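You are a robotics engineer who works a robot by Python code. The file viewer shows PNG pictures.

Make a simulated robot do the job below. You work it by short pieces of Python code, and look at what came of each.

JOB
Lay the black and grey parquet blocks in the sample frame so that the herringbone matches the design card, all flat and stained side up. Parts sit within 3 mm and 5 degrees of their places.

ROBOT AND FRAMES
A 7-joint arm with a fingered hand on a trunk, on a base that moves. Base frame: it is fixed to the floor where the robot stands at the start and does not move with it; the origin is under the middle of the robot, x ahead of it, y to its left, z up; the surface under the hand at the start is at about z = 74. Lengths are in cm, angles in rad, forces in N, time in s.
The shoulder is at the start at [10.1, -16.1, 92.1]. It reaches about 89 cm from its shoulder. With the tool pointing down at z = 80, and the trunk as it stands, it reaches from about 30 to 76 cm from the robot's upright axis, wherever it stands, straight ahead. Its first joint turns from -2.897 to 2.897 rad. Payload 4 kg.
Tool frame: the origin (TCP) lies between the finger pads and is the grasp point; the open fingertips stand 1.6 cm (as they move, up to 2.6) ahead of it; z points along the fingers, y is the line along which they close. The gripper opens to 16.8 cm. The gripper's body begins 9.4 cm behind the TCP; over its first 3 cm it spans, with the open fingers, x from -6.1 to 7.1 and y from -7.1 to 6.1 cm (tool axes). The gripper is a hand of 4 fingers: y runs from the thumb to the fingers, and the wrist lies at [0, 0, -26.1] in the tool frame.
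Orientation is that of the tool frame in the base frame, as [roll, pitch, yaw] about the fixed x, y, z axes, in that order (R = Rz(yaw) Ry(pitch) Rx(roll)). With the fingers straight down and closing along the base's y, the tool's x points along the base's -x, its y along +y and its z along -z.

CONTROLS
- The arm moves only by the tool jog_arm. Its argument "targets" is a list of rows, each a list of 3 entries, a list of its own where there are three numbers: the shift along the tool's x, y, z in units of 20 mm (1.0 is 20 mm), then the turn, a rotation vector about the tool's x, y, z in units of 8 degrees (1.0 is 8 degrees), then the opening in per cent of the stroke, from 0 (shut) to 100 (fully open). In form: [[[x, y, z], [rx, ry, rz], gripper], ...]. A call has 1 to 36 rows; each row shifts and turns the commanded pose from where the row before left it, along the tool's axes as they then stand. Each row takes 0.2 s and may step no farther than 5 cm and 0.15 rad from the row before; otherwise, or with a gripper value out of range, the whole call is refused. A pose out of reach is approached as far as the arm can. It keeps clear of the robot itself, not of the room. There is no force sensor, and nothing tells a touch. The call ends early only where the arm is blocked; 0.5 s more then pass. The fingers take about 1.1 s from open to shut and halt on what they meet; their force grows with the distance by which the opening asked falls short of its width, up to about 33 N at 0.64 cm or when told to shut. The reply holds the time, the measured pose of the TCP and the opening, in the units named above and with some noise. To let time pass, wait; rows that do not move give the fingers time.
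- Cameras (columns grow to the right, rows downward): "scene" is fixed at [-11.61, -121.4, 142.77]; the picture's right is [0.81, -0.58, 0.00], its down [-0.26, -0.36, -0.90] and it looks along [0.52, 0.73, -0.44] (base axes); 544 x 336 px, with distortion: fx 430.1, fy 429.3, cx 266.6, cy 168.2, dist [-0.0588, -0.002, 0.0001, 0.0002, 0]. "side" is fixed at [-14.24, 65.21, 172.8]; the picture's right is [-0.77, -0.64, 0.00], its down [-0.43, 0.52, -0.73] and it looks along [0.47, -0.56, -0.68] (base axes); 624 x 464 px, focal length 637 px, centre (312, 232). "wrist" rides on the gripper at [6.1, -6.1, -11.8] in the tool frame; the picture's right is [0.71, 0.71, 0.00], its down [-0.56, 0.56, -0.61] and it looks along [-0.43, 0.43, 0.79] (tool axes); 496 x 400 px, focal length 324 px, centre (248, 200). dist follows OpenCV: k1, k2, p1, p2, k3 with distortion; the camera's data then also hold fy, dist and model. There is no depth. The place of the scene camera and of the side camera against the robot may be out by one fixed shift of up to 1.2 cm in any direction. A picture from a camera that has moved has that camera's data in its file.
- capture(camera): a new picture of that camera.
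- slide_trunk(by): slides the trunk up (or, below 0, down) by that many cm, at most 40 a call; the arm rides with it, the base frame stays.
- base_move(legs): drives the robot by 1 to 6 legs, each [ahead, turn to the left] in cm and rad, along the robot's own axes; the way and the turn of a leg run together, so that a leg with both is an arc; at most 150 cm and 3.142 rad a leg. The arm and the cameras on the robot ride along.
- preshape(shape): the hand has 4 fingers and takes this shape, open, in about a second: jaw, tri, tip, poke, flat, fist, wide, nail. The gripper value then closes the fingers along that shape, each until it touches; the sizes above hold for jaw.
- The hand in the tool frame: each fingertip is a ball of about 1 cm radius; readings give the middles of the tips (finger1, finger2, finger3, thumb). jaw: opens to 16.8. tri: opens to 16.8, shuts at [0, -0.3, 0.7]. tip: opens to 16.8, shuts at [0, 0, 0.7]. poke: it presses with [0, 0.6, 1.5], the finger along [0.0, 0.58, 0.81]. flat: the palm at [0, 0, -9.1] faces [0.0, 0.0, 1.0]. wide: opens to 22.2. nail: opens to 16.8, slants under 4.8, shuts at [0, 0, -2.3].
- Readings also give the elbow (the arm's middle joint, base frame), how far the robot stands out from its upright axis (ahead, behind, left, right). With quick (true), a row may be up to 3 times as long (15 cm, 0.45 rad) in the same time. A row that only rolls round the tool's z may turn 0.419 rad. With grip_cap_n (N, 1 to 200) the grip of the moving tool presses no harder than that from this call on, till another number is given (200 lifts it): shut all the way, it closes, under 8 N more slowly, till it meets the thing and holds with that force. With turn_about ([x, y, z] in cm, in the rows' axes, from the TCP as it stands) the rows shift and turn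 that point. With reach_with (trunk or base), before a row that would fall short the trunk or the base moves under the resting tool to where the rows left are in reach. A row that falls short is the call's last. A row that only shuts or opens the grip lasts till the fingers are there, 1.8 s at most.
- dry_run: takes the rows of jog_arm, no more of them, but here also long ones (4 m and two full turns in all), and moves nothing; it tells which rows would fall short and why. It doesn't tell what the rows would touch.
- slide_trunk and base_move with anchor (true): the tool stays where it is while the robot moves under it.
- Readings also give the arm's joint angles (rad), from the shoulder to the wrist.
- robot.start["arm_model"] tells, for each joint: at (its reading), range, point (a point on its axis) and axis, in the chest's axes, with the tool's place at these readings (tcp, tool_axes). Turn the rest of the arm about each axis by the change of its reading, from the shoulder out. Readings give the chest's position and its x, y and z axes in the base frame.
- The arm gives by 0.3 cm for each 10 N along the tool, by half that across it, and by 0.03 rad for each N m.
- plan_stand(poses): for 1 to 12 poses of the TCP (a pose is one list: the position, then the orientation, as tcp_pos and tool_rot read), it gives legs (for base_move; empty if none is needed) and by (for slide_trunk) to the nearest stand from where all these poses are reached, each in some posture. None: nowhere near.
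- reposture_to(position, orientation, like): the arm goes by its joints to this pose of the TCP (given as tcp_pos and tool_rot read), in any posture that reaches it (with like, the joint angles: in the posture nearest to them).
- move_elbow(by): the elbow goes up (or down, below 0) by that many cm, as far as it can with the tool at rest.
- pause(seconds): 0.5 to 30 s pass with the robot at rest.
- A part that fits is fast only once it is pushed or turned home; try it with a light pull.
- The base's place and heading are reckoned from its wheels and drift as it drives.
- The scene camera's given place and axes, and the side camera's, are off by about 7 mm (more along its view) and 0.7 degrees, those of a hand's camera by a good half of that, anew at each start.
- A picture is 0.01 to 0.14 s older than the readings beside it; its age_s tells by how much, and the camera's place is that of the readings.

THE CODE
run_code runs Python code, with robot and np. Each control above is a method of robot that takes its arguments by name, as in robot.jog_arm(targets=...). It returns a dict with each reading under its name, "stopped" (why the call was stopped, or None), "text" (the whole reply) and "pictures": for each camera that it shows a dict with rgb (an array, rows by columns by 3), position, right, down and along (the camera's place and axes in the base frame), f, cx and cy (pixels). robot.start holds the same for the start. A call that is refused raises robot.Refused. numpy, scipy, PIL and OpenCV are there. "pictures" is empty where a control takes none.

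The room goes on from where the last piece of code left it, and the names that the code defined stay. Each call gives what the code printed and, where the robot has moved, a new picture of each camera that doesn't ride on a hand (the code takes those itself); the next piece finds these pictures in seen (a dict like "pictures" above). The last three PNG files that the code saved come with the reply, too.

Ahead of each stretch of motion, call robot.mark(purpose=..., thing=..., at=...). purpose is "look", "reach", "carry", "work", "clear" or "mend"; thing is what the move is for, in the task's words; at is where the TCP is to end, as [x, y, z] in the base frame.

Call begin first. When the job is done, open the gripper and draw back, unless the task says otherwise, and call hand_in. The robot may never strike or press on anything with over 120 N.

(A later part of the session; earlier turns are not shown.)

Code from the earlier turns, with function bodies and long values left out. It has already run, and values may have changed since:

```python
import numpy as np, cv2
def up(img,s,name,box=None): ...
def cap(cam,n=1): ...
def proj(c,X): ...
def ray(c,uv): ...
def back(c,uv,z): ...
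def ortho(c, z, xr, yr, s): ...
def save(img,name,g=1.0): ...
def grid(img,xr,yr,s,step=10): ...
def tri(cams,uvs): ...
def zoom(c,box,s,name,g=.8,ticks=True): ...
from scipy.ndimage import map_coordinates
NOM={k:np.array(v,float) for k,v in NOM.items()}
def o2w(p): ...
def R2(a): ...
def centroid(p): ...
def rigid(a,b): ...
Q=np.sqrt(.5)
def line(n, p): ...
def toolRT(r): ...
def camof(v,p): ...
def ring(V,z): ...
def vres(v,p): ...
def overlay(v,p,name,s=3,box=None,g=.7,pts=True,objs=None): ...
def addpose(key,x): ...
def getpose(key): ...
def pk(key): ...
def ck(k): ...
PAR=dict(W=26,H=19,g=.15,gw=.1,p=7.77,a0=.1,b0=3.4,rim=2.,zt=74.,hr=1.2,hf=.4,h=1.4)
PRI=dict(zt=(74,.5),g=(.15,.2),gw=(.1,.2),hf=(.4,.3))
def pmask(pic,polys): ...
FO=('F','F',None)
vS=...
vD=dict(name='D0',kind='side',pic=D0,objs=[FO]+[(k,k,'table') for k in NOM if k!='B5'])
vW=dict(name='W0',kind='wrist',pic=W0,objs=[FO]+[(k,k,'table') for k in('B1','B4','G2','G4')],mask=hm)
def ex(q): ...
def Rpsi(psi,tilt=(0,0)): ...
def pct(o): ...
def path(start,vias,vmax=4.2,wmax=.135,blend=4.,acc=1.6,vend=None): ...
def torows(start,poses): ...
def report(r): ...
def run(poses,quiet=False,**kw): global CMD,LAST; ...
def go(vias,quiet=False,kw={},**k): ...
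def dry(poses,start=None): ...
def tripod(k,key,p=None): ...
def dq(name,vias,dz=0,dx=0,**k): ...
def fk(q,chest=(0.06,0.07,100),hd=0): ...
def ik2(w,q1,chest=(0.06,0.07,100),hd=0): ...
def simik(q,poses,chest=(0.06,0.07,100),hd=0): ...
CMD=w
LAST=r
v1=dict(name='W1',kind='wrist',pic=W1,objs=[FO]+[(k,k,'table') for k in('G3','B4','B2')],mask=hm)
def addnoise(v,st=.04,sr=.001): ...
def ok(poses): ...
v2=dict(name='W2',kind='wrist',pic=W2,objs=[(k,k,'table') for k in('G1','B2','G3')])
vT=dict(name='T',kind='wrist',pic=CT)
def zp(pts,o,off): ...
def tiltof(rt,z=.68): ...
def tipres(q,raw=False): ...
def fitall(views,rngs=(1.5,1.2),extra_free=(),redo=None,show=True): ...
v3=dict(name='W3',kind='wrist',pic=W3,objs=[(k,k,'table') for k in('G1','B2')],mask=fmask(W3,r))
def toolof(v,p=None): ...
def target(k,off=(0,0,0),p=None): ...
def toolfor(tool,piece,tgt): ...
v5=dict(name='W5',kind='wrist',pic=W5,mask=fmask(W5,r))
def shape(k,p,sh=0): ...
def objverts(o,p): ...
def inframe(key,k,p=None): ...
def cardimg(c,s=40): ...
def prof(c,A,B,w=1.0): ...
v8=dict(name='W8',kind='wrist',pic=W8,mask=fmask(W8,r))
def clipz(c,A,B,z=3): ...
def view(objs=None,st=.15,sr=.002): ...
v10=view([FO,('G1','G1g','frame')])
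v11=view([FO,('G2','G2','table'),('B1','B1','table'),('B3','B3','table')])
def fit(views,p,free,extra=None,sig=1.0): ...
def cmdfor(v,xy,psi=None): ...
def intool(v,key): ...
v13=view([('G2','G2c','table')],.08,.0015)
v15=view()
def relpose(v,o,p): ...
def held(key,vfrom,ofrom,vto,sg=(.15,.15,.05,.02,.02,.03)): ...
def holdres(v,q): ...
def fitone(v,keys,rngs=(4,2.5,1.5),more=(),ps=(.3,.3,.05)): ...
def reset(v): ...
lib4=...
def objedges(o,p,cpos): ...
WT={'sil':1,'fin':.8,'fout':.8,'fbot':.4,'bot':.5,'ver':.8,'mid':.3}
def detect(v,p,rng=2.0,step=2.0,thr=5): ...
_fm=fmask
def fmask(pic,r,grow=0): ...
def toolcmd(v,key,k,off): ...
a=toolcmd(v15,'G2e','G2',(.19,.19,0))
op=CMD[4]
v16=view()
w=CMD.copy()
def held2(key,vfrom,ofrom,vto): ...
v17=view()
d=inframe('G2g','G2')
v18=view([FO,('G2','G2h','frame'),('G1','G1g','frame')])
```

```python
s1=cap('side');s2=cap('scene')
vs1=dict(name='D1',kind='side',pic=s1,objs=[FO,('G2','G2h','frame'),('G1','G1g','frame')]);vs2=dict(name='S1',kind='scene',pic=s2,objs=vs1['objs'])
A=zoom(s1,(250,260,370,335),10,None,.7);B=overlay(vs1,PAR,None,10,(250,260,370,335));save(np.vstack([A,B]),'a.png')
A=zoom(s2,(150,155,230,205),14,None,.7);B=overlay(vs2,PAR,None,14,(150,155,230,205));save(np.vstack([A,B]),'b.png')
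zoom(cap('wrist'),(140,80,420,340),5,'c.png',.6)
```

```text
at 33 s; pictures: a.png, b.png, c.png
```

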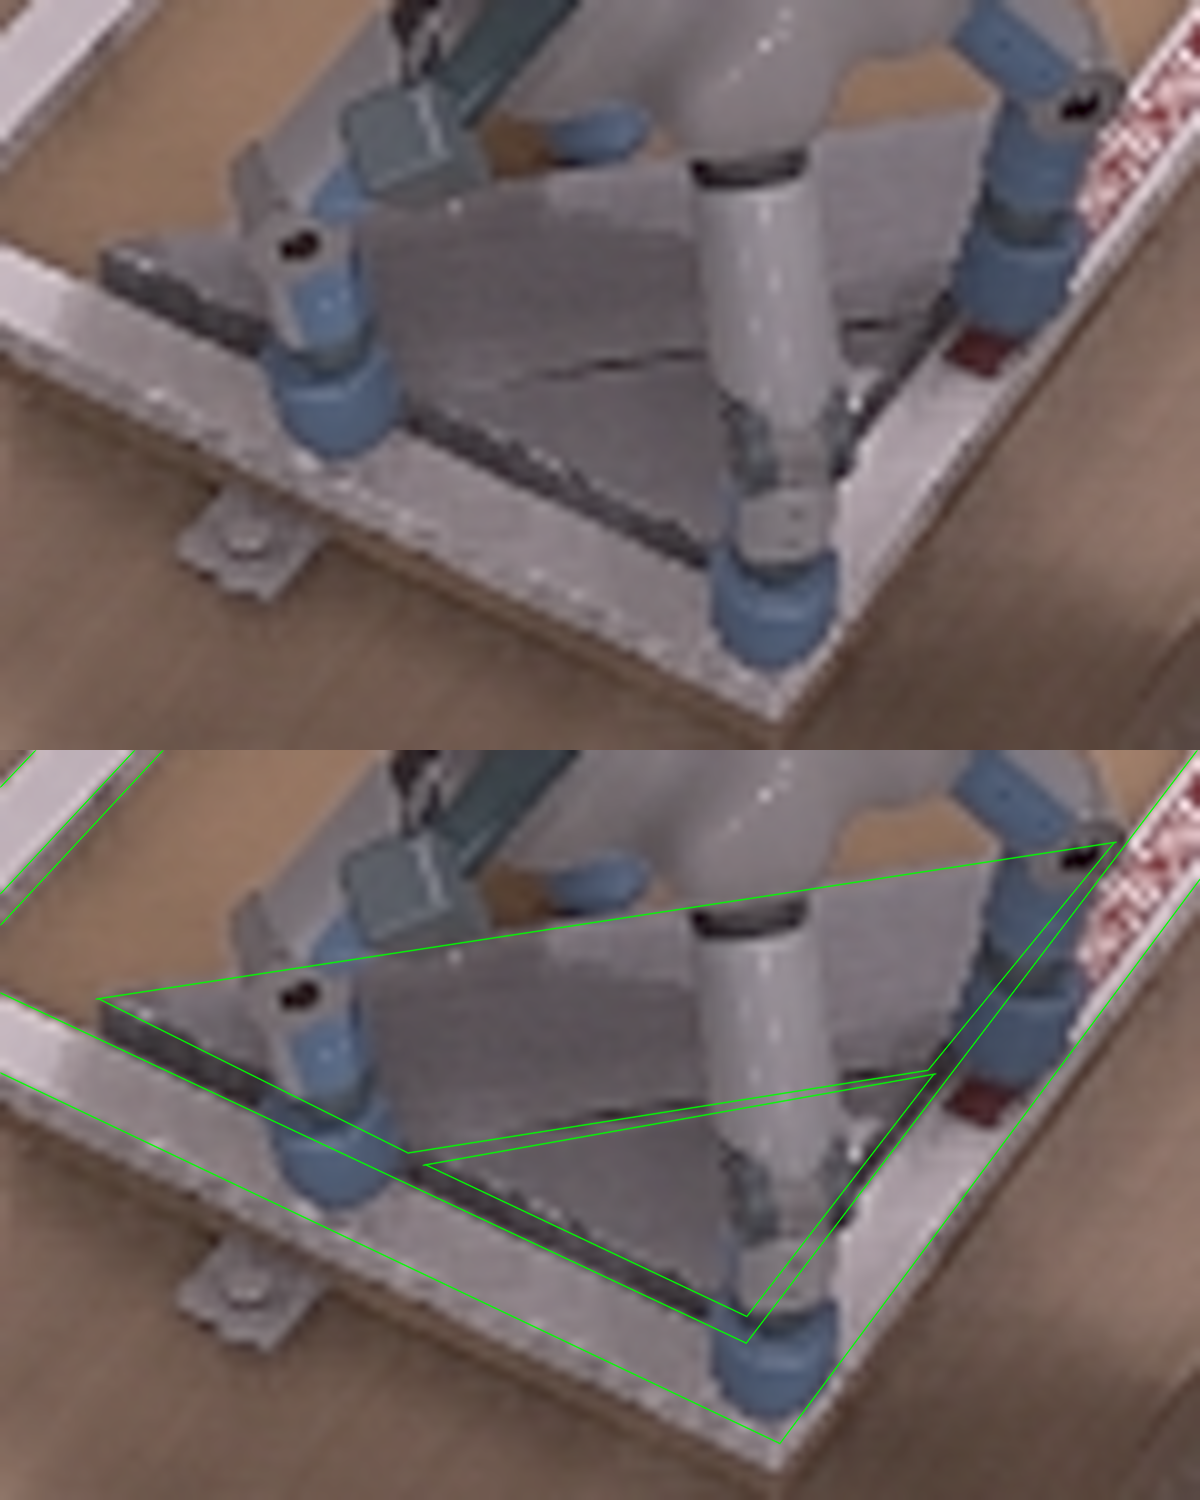

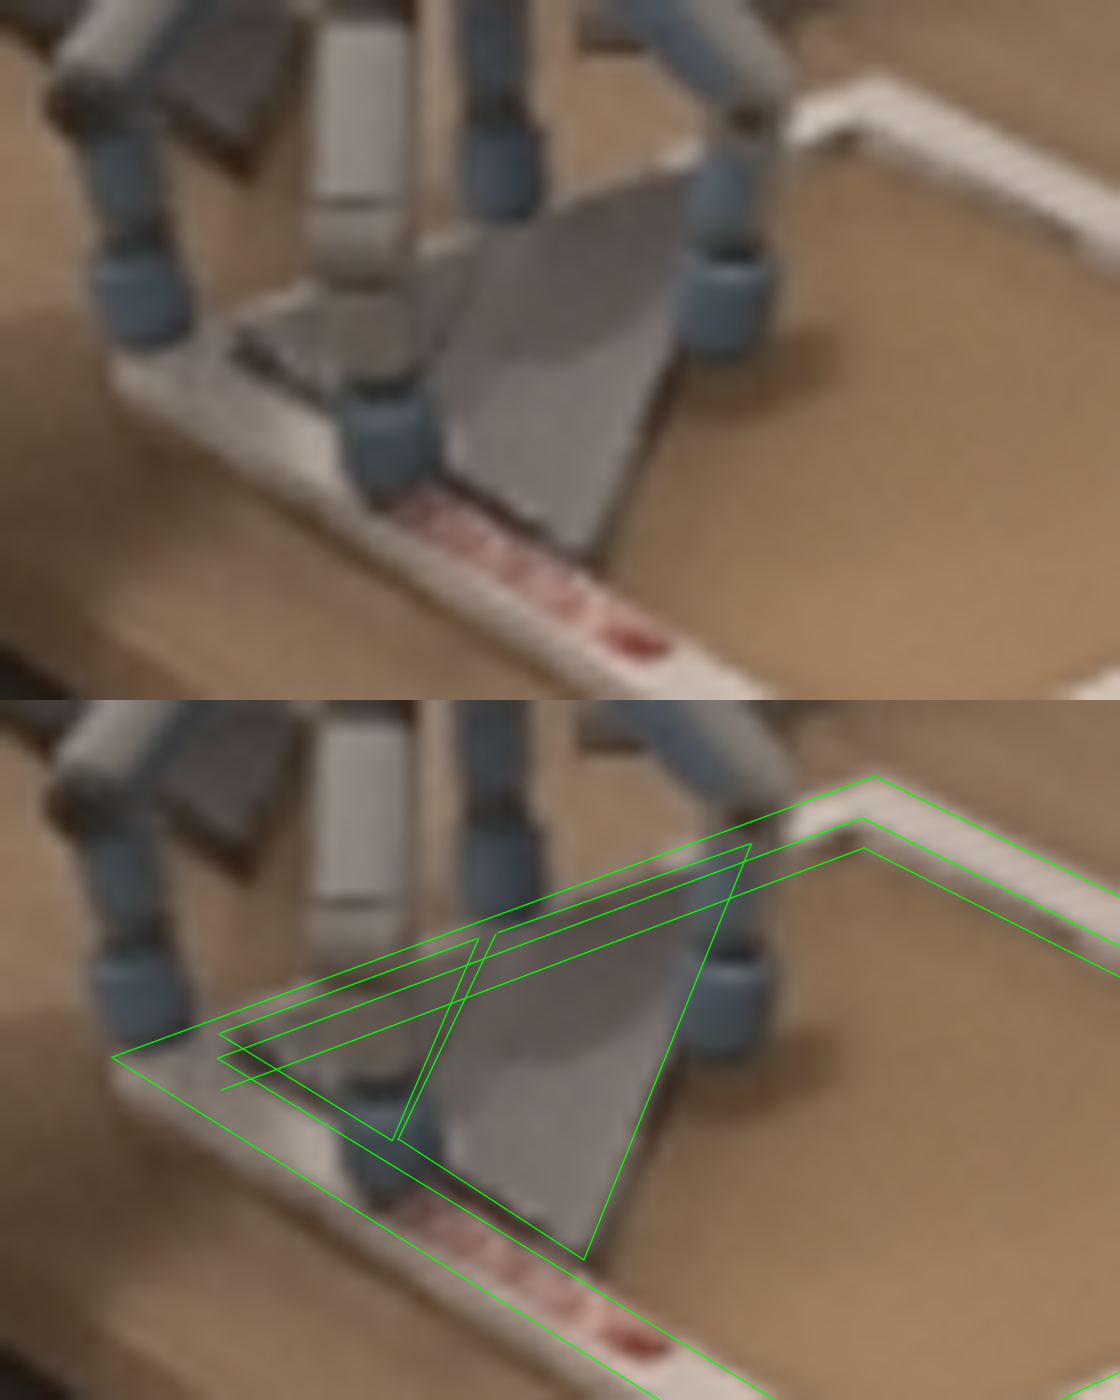

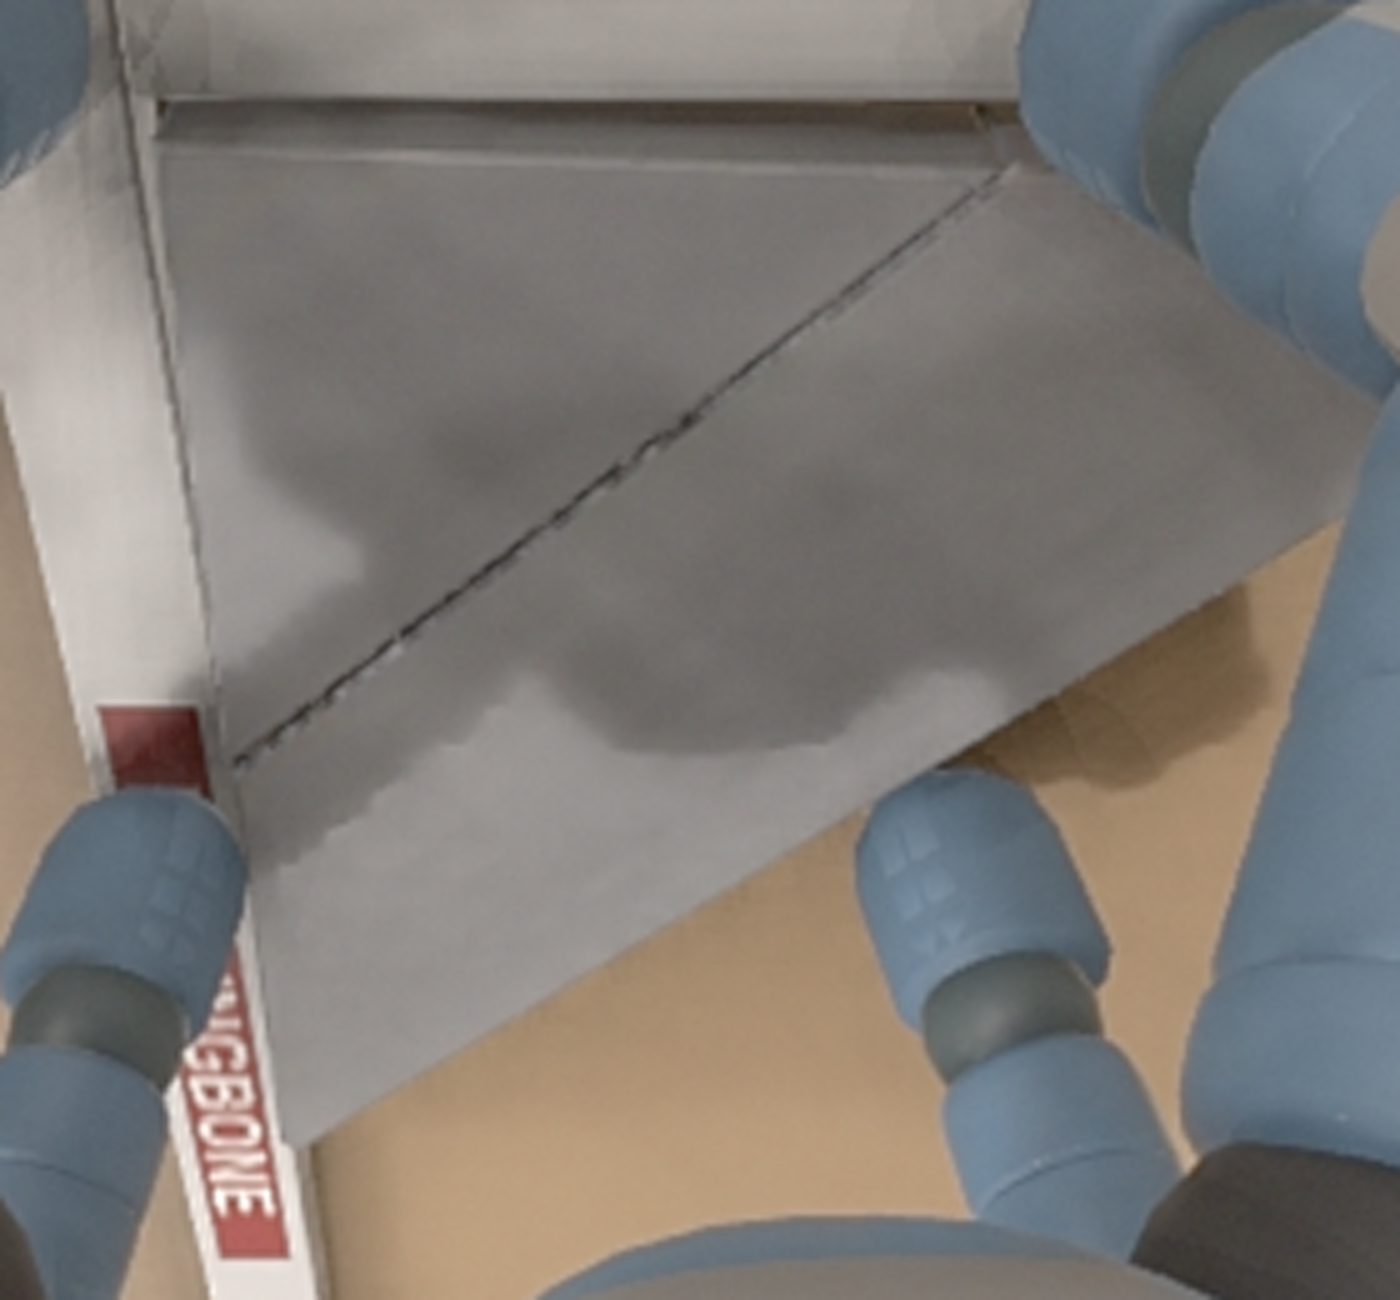

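```python
w=CMD.copy();e=-np.array([np.sin(w[3]),-np.cos(w[3])]);print(e)
robot.mark(purpose='work',thing='long grey trapezoid parquet block',at=[float(w[0]+.6*e[0]),float(w[1]+.6*e[1]),77.5])
r=run([w+np.r_[e*s,dz,0,0,0,0] for s,dz in((.15,-.1),(.38,-.17),(.55,-.17))])
addpose('G2i',target('G2',np.array([.05,.05,0])));addpose('G1i',getpose('G1g'))
v19=view([FO,('G2','G2i','frame'),('G1','G1i','frame')])
fitone(v19,['G2i','G1i'],(5,3.5,2,1.5),ps=(.1,.1,.02));overlay(v19,PAR,'a.png',5,(140,80,420,340));zoom(v19['pic'],(140,80,420,340),5,'c.png',.6)
```

```text
[-0.80595799  0.59197273]
t 34.4 stopped None tcp [38.87 -1.94 77.46] psi 0.9420 err [ 0.14  0.11 -0.02] [ 0.0016 -0.001  -0.0047] open 12.02 
 tips [[6.88, 0.02, 0.73], [-0.02, 6.87, 0.72], [-6.82, 0.01, 0.71], [0.0, -6.85, 0.7]] 
 q [1.065, -1.532, 0.201, 2.347, 0.0, 0.597, 1.096] chest [-0.0, 0.03, 100.34]
W19 n 438 res 0.19 tool [38.825 -2.068 77.524] -cmd [ 0.09  -0.014  0.044] [ 0.0032 -0.0005 -0.0052]
  G2i pose [41.737 -4.092 -1.445] inframe [ 0.198  0.19  -0.028] z,rx,ry [0, 0, 0] sd [0.076, 0.087, 0.003]
  G1i pose [37.736 -1.288 -1.442] inframe [ 0.15  -0.003 -0.024] z,rx,ry [0, 0, 0] sd [0.085, 0.025, 0.01]
at 34 s; pictures: scene, side, a.png, c.png
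```

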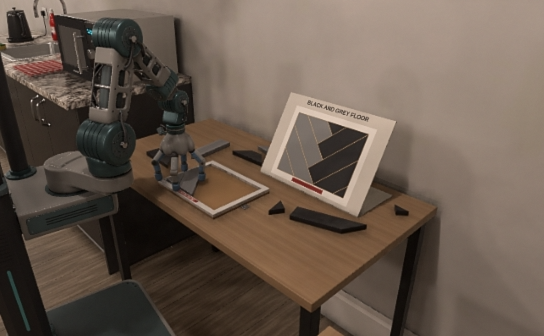

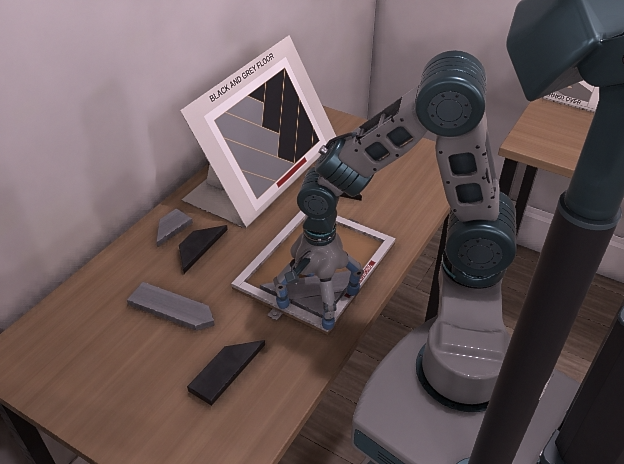

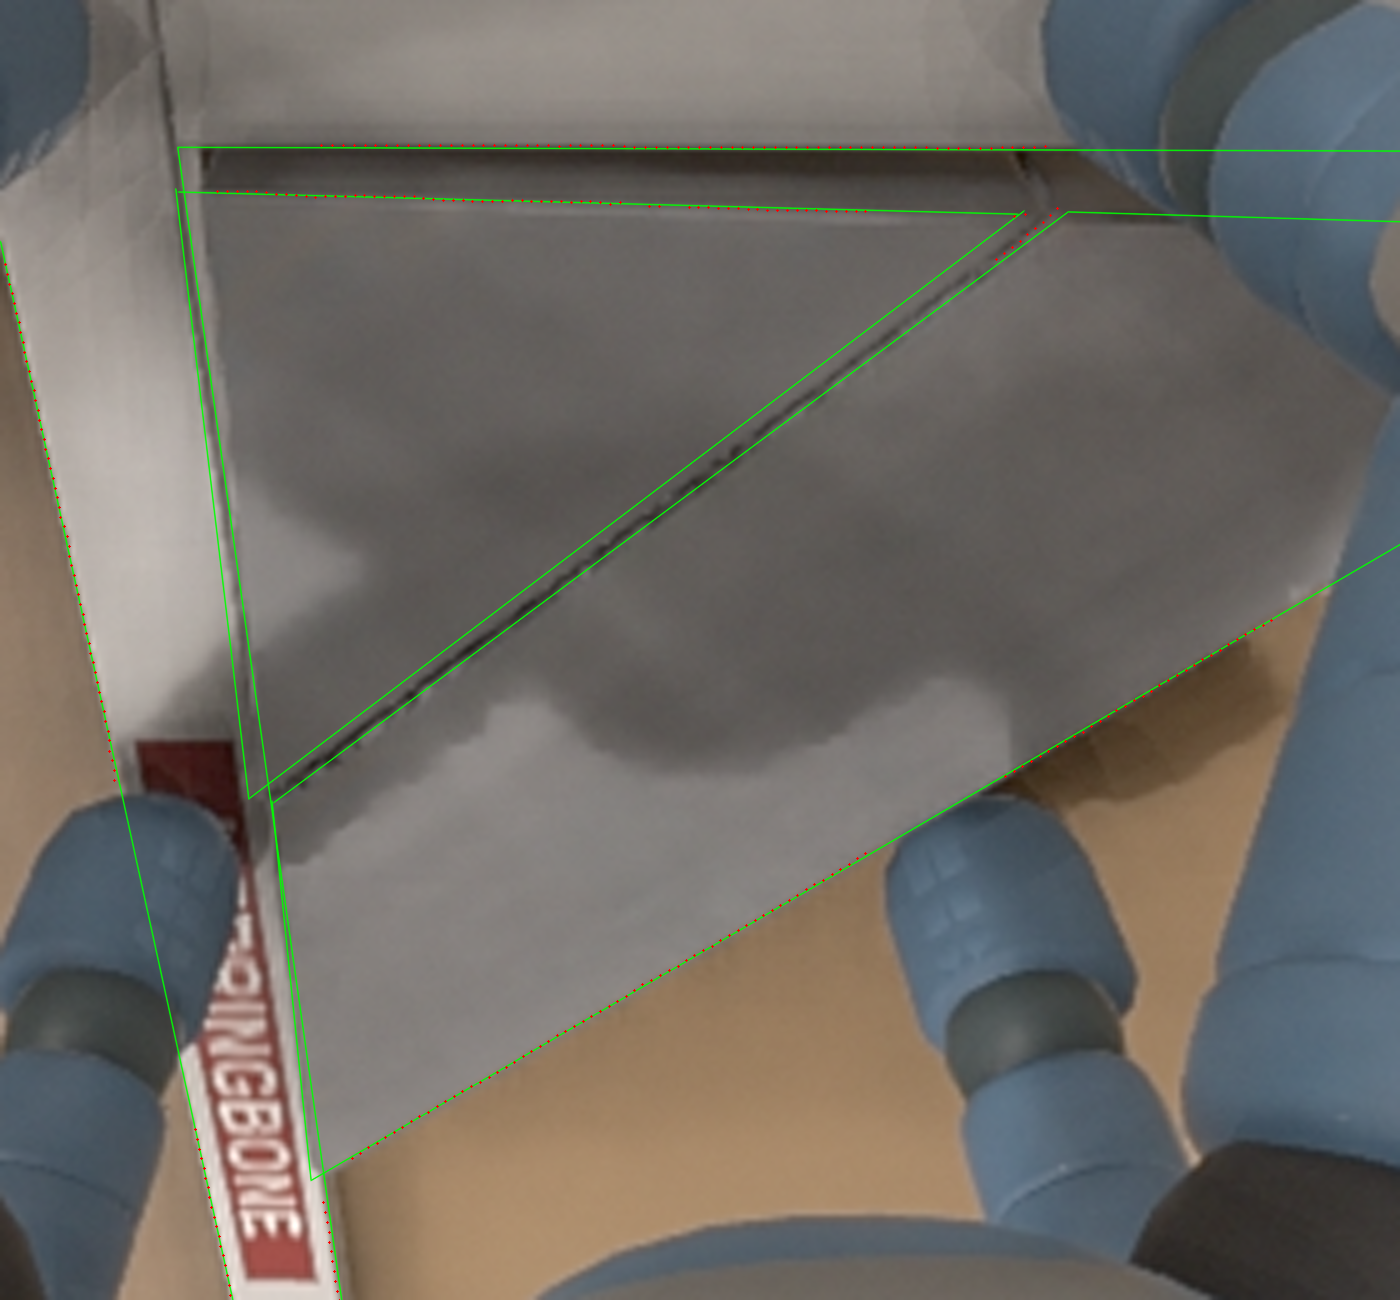

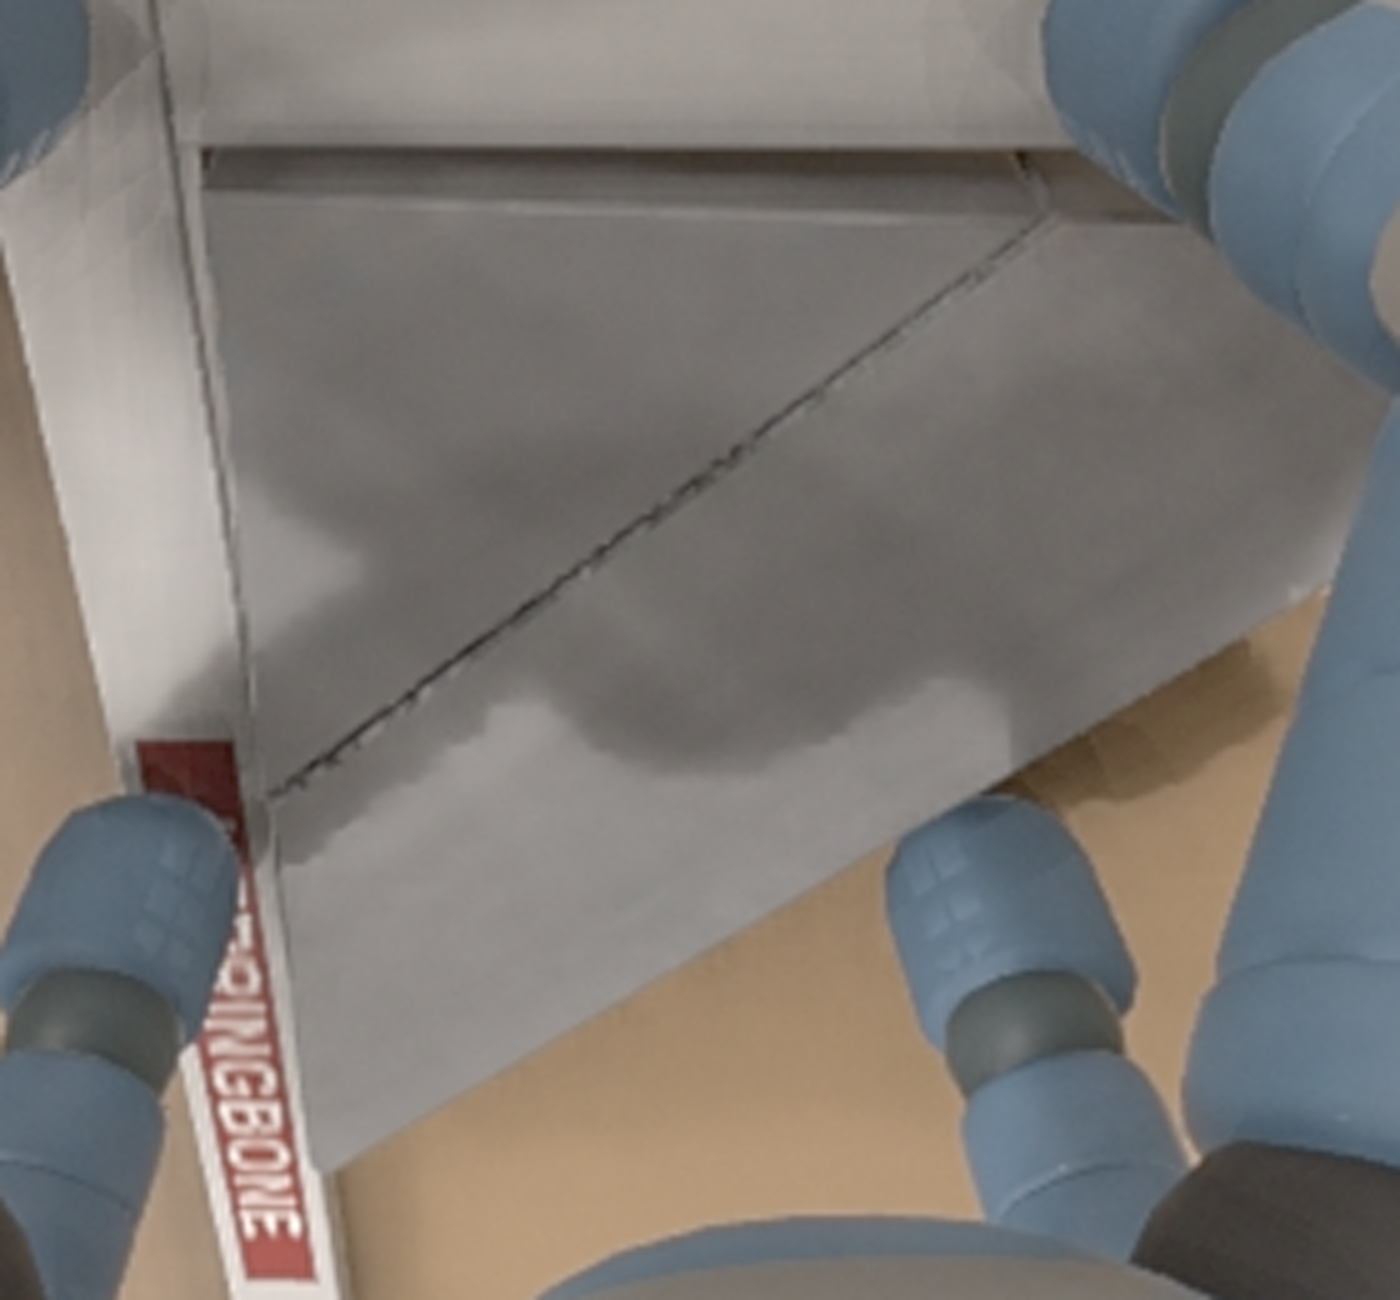

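```python
w=CMD.copy();print(intool(v19,'G2i').round(2))
r=run([w+np.r_[e*s,0,0,0,0,0] for s in(.22,.47,.68)])
addpose('G2j',target('G2',np.array([.05,.05,0])));addpose('G1j',getpose('G1g'))
v20=view([FO,('G2','G2j','frame'),('G1','G1j','frame')])
fitone(v20,['G2j','G1j'],(5,3.5,2,1.5),ps=(.1,.1,.02));overlay(v20,PAR,'a.png',5,(140,80,420,340));zoom(v20['pic'],(140,80,420,340),5,'c.png',.6)
```

```text
[[ -5.22   0.44   2.8 ]
 [-10.84   5.72   2.78]
 [ 10.8    6.4    2.77]
 [  5.52   0.78   2.79]]
t 35.3 stopped None tcp [38.32 -1.62 77.41] psi 0.9420 err [ 0.13  0.03 -0.07] [ 0.0006  0.001  -0.0047] open 11.89 
 tips [[6.85, -0.02, 0.61], [-0.04, 7.12, 0.58], [-6.91, -0.02, 0.57], [0.0, -6.85, 0.7]] 
 q [1.061, -1.55, 0.19, 2.365, 0.0, 0.588, 1.117] chest [0.01, 0.03, 100.33]
W20 n 373 res 0.12 tool [38.272 -1.665 77.509] -cmd [ 0.085 -0.013  0.029] [ 0.0011 -0.0007 -0.0057]
  G2j pose [41.564 -3.934 -1.422] inframe [ 0.015  0.043 -0.004] z,rx,ry [0, 0, 0] sd [0.087, 0.071, 0.003]
  G1j pose [37.716 -1.16  -1.418] inframe [ 0.021 -0.003 -0.   ] z,rx,ry [0, 0, 0] sd [0.099, 0.031, 0.009]
at 35 s; pictures: scene, side, a.png, c.png
```

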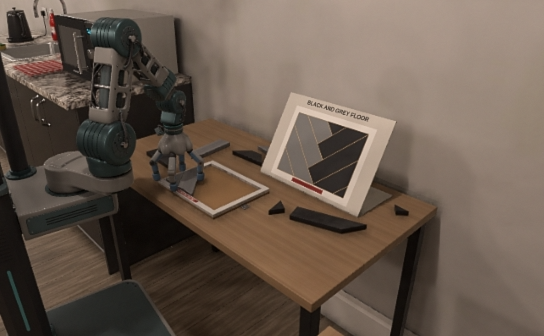

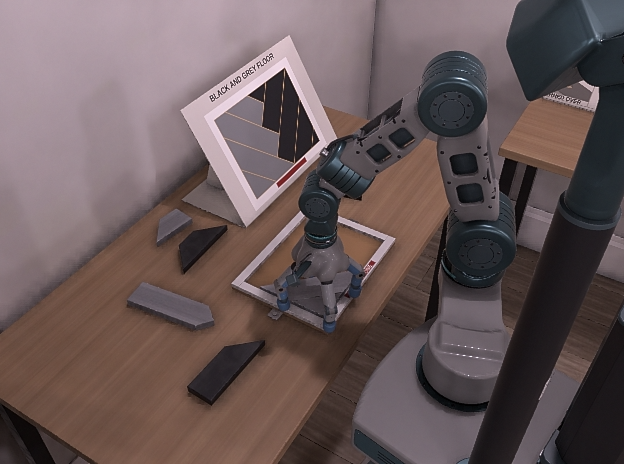

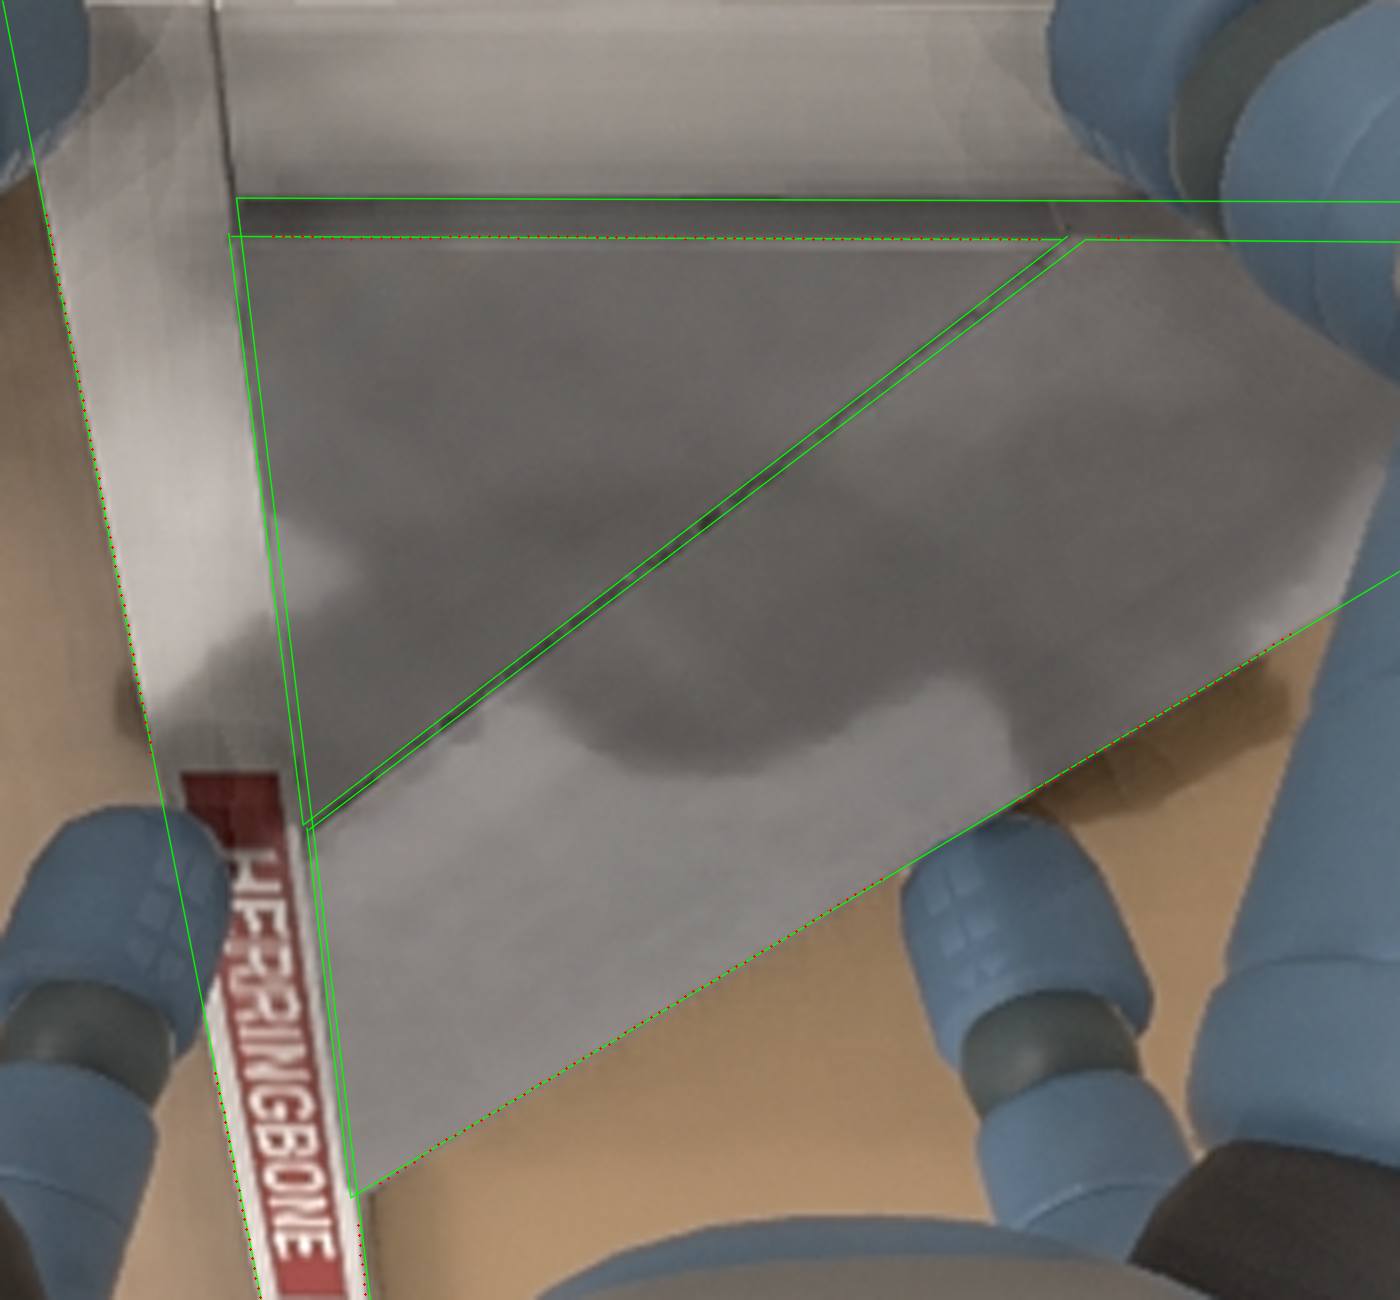

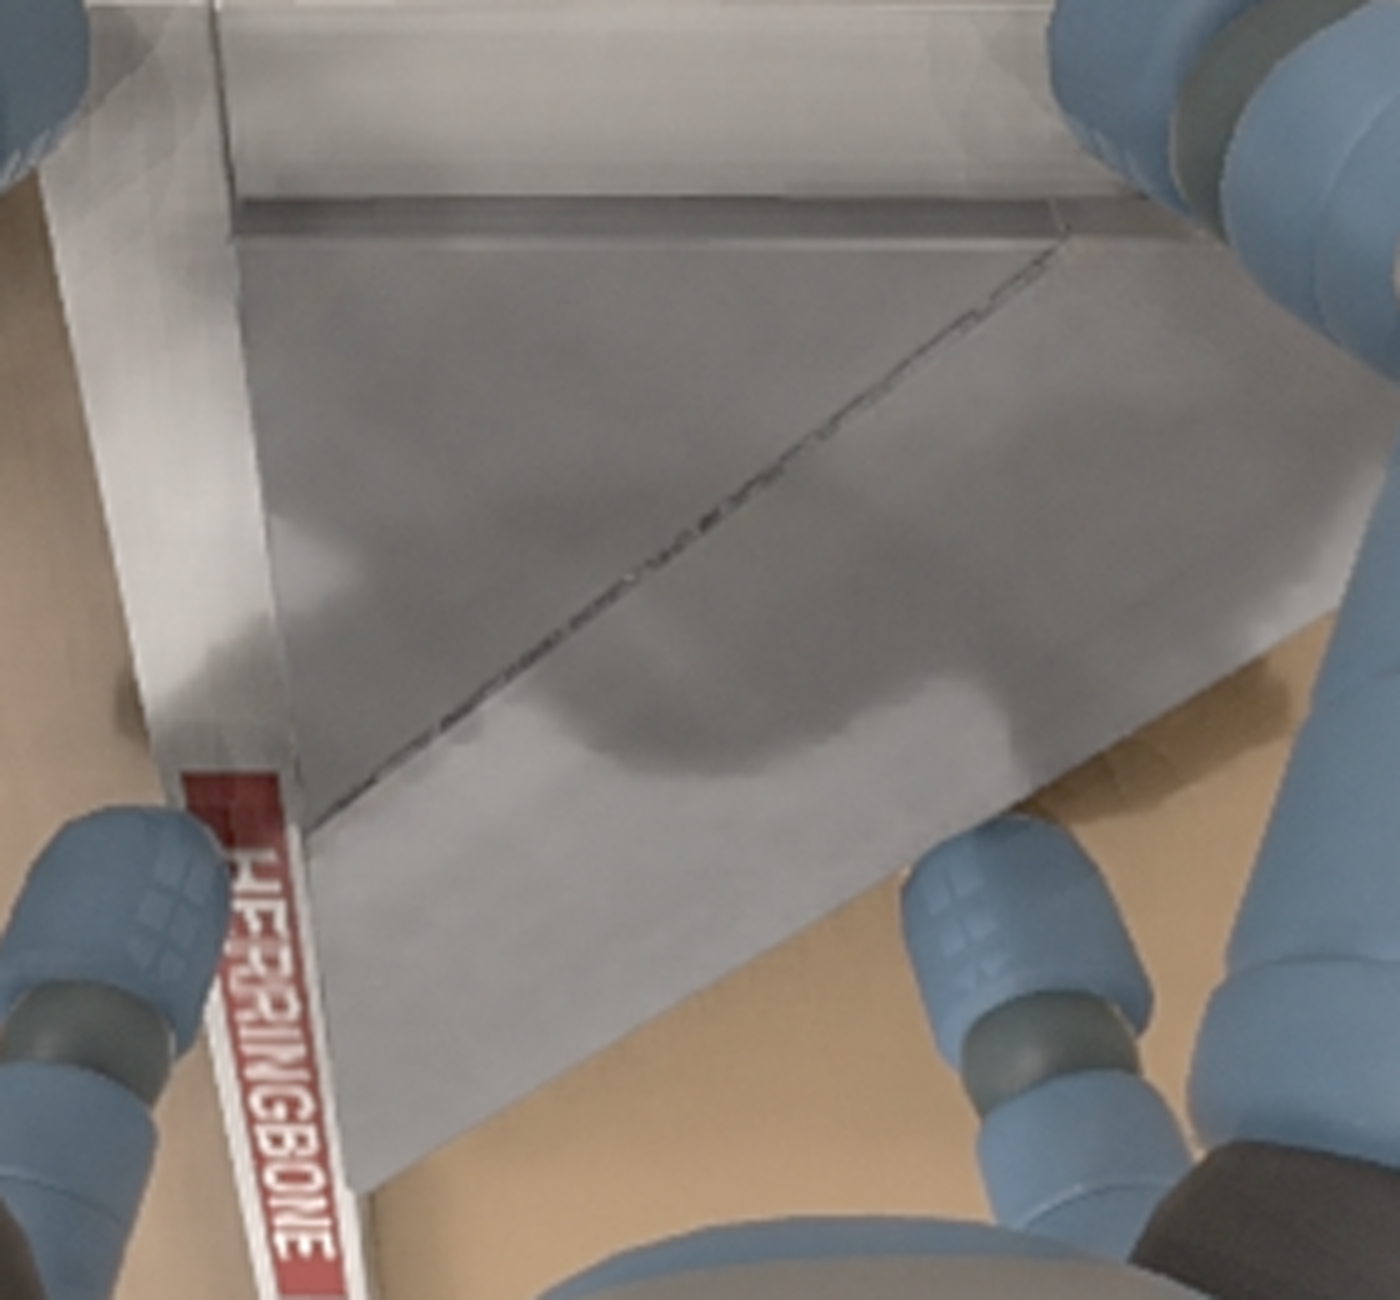

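```python
VIEWS=[vS,vD,vW,v1,v2,v3,v5,v8,v10,v11,v20]
addnoise(v20,.08,.0015);v20['objs']=[FO,('G2','G2j','frame'),('G1','G1j','frame')]
for k in('G2j','G1j','G1g','G1f'):
    for j,s in zip(pk(k),(.15,.15,.02)):PRI[j]=(PAR[j],s)
PRI['G1c_z']=(PAR['G1c_z'],.1)
sd=fitall(VIEWS,(1.5,1.2))
cS,cD=camof(vS,PAR),camof(vD,PAR);zt=PAR['zt']
for z in(82,84):
    print(z,'shelf top',back(cS,np.array([(470,770),(70,870),(30,720)])/4,z).round(1).tolist(),back(cD,np.array([(65,1275),(150,1070),(300,955),(240,1392)])/3+[330,0],z).round(1).tolist())
print('shelf front right corner',[(z,proj(cS,[17,-13,z]).round(0).tolist()) for z in(74,76,78,84)],np.array([472,850])/4)
print('column right face, y=-7:',[ (cS['position']+ray(cS,np.array(u)/4)*(-7-cS['position'][1])/ray(cS,np.array(u)/4)[1]).round(1).tolist() for u in((70,870),(190,1260),(0,1000))])
print('base top corners',back(cS,np.array([(535,1120),(190,1250)])/4,24).round(1))
a=np.array([(724,89),(1146,205),(990,590),(603,405)])/4+[110,70];b=np.array([(271,272),(598,45),(743,355),(468,622)])/3+[90,20]
CARD=np.array([tri([cS,cD],[p_,q_])[0] for p_,q_ in zip(a,b)]);print(CARD.round(1))
print('table',back(cS,np.array([(1308,550),(806,935),(400,200)])/4+[110,70],zt).round(1).tolist(),'leg foot',back(cD,np.array([305,960])/3+[330,0],0).round(1),'wall foot',back(cS,np.array([(260,825),(420,930)])/5+[270,150],0).round(1).tolist())
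print({k:getpose(k).round(2).tolist() for k in NOM},tripod('B5','B5'))
zoom(cap('side'),(330,200,624,464),4,'a.png',.6)
```

```text
[('S0', 669, 0.09), ('D0', 1257, 0.1), ('W0', 866, 0.1), ('W1', 577, 0.1), ('W2', 355, 0.21), ('W3', 154, 0.16), ('W5', 178, 0.18), ('W8', 187, 0.21), ('W10', 264, 0.15), ('W11', 388, 0.21), ('W20', 371, 0.11)]
W=26.409(0.041) H=19.446(0.039) rim=1.806(0.010) zt=73.940(0.106) hr=1.601(0.040) hf=0.741(0.046) h=1.565(0.026) g=0.051(0.029) gw=0.031(0.034) p=7.796(0.039) a0=0.287(0.042) b0=3.591(0.053) ch=0.045(0.020) ta=1.205(0.038) tb=1.213(0.029) tc=1.164(0.177) tn=0.185(0.042) ts=0.019(0.148) wrist_t0=-0.105(0.032) wrist_t1=-0.313(0.055) wrist_t2=-0.781(0.086) wrist_r0=0.005(0.001) wrist_r1=-0.008(0.002) wrist_r2=-0.001(0.001) F_x=46.409(0.048) F_y=-10.550(0.034) F_a=-1.418(0.001)
{'W0': [0.016, -0.041, 0.074, 0.0, -0.001, -0.001], 'W1': [-0.008, -0.018, -0.069, -0.0, 0.0, 0.0], 'W2': [0.009, 0.005, -0.033, -0.0, -0.0, -0.0], 'W3': [0.007, -0.188, 0.127, -0.0, -0.0, 0.0], 'W5': [0.039, 0.039, -0.025, 0.0, 0.0, 0.0], 'W8': [0.028, 0.034, 0.038, 0.0, -0.0, -0.0], 'W10': [0.028, 0.018, 0.05, 0.0, -0.0, 0.0], 'W11': [-0.068, 0.052, -0.085, 0.0, 0.001, 0.0], 'W20': [-0.038, -0.016, 0.05, 0.0, -0.0, 0.001]}
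82 shelf top [[15.8, -9.9, 82.0], [-10.5, -8.0, 82.0], [-10.0, 17.9, 82.0]] [[14.7, 19.2, 82.0], [18.9, 5.5, 82.0], [16.9, -7.4, 82.0], [4.1, 18.7, 82.0]]
84 shelf top [[14.9, -13.6, 84.0], [-10.6, -11.8, 84.0], [-10.1, 13.2, 84.0]] [[14.1, 20.2, 84.0], [18.2, 6.8, 84.0], [16.2, -5.8, 84.0], [3.6, 19.7, 84.0]]
shelf front right corner [(74, [129.0, 220.0]), (76, [128.0, 214.0]), (78, [127.0, 208.0]), (84, [124.0, 190.0])] [118.  212.5]
column right face, y=-7: [[-10.5, -7.0, 81.5], [-10.6, -7.0, 46.6], [-16.8, -7.0, 73.5]]
base top corners [[ 23.7  21.1  24. ]
 [-10.1  21.7  24. ]]
[[ 81.2  -7.1 100.2]
 [ 87.2 -48.7 100.3]
 [ 72.3 -51.   74.3]
 [ 66.5  -9.4  74.2]]
table [[96.8, -61.1, 73.9], [38.2, -69.8, 73.9], [78.3, 49.9, 73.9]] leg foot [ 44.4 -72.3   0. ] wall foot [[91.3, -20.9, 0.0], [94.2, -37.9, 0.0]]
{'G1': [33.63, 19.62, -0.33], 'G2': [44.34, -48.38, -0.64], 'G3': [60.89, 17.67, 1.06], 'G4': [79.14, 1.49, -0.78], 'B1': [55.62, -34.33, 0.39], 'B2': [41.81, 21.94, -2.24], 'B3': [62.29, -46.86, -1.89], 'B4': [69.81, 2.21, 0.97], 'B5': [84.68, -56.46, -2.34]} (array([ 83.87321427, -56.46200077]), np.float64(-3.1214460473354455), np.float64(2.496515605697646))
at 35 s; pictures: a.png
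```

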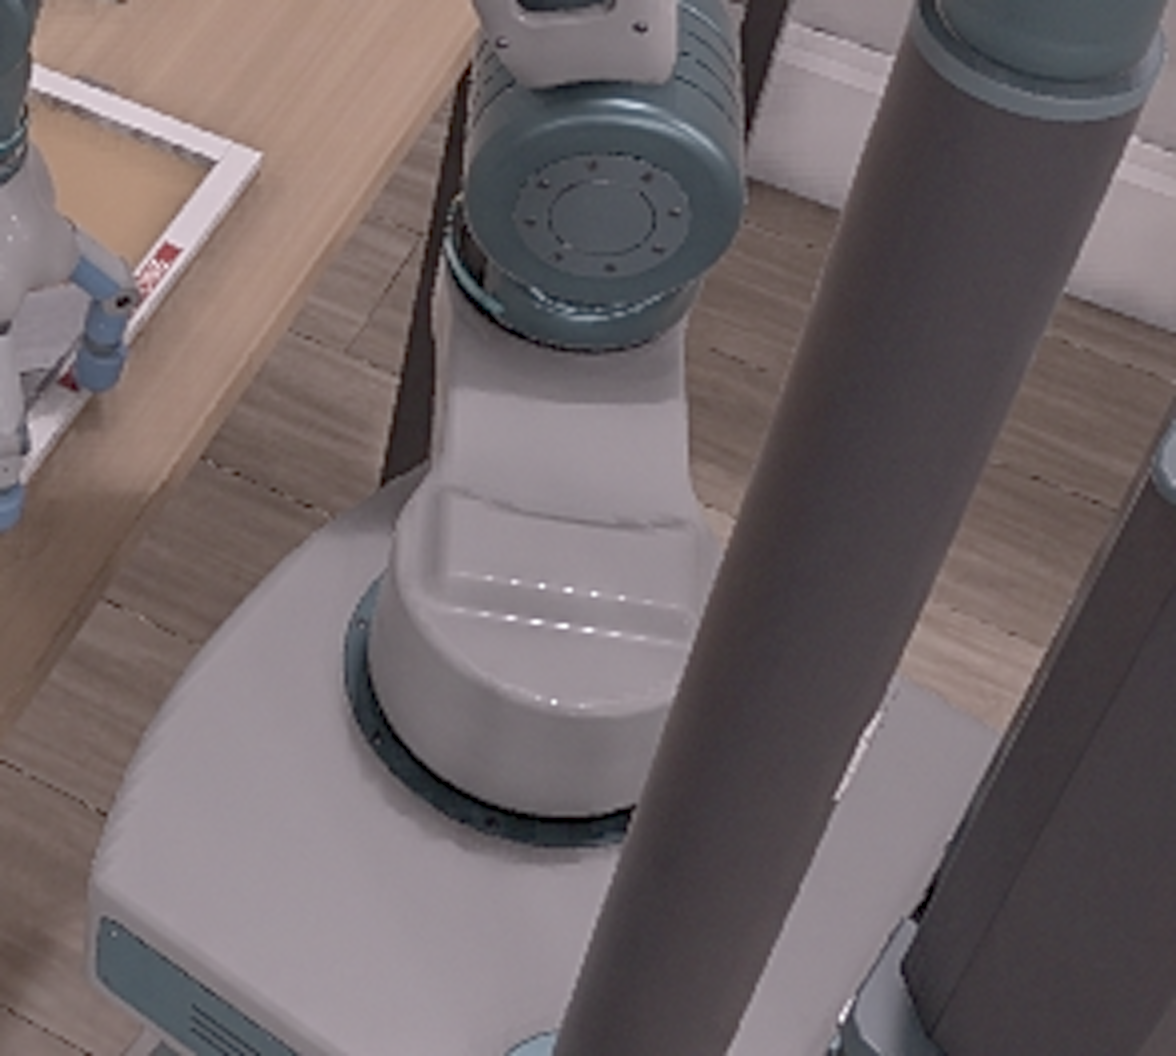

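```python
w=CMD.copy()
robot.mark(purpose='clear',thing='long grey trapezoid parquet block',at=[float(w[0]-.8*e[0]),float(w[1]-.8*e[1]),79.5])
run([w+np.r_[-e*s,dz,0,0,0,0] for s,dz in((.35,.1),(.7,.8),(.8,2.0))],quiet=True)
robot.mark(purpose='reach',thing='small black corner triangle parquet block',at=[83.9,-56.5,76.1])
r=robot.slide_trunk(by=10);print(r['text']);CMD[2]+=r['chest position'][2]-LAST['chest position'][2];LAST=r
v21=view([FO,('G2','G2j','frame'),('G1','G1j','frame'),('B1','B1','table')],.08,.0015);overlay(v21,PAR,'a.png',3)
old=np.array(r['robot x, y, heading'])
r=robot.base_move(legs=[[5.5,-.62],[22.5,0]]);print(r['text']);LAST=r
def rebase(old,new):
    global CMD
    da=new[2]-old[2];CMD=CMD.copy();CMD[:2]=new[:2]+R2(da)@(CMD[:2]-old[:2]);CMD[3]+=da
rebase(old,np.array(r['robot x, y, heading']));report(r)
```

```text
time: 38.2
tcp_pos: [38.75, -2.06, 89.42]
tool_rot: [-3.14, 0.001, 0.942]
opening: 11.96
shape: jaw
fingertips: [[6.91, -0.05, 0.73], [-0.07, 6.91, 0.68], [-6.91, -0.02, 0.57], [0.0, -6.85, 0.7]]
joint angles: [1.03, -1.494, 0.11, 2.358, -0.002, 0.675, 1.094]
elbow: [19.98, -11.4, 135.69]
trunk travel left (down, up): [-58.5, 0.5]
robot x, y, heading: [0.08, -0.22, 0.001]
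stands out: [47.1, 25.5, 26.7, 26.7]
chest position: [-0.1, -0.08, 109.9]
chest axes: [[1.0, 0.0, 0.0002], [0.0, 1.0, 0.0002], [-0.0002, -0.0002, 1.0]]
time: 41.8
tcp_pos: [54.12, -38.61, 89.4]
tool_rot: [-3.14, 0.001, 0.318]
opening: 11.96
shape: jaw
fingertips: [[6.91, -0.05, 0.73], [-0.07, 6.91, 0.68], [-6.91, -0.02, 0.57], [0.0, -6.85, 0.7]]
joint angles: [1.028, -1.494, 0.11, 2.358, 0.0, 0.675, 1.103]
elbow: [33.99, -35.67, 135.79]
trunk travel left (down, up): [-58.4, 0.6]
robot x, y, heading: [23.46, -14.91, -0.619]
stands out: [47.1, 25.7, 26.7, 26.7]
chest position: [23.67, -14.61, 110.0]
chest axes: [[0.8177, -0.5756, -0.0006], [0.5756, 0.8177, 0.0], [0.0004, -0.0003, 1.0]]
t 41.8 stopped None tcp [ 54.12 -38.61  89.4 ] psi 0.3180 err [0.23 0.37 0.36] [ 0.0016 -0.001  -0.0007] open 11.96 
 tips [[6.91, -0.05, 0.73], [-0.07, 6.91, 0.68], [-6.91, -0.02, 0.57], [0.0, -6.85, 0.7]] 
 q [1.028, -1.494, 0.11, 2.358, 0.0, 0.675, 1.103] chest [23.67, -14.61, 110.0]
at 42 s; pictures: scene, side, a.png
```

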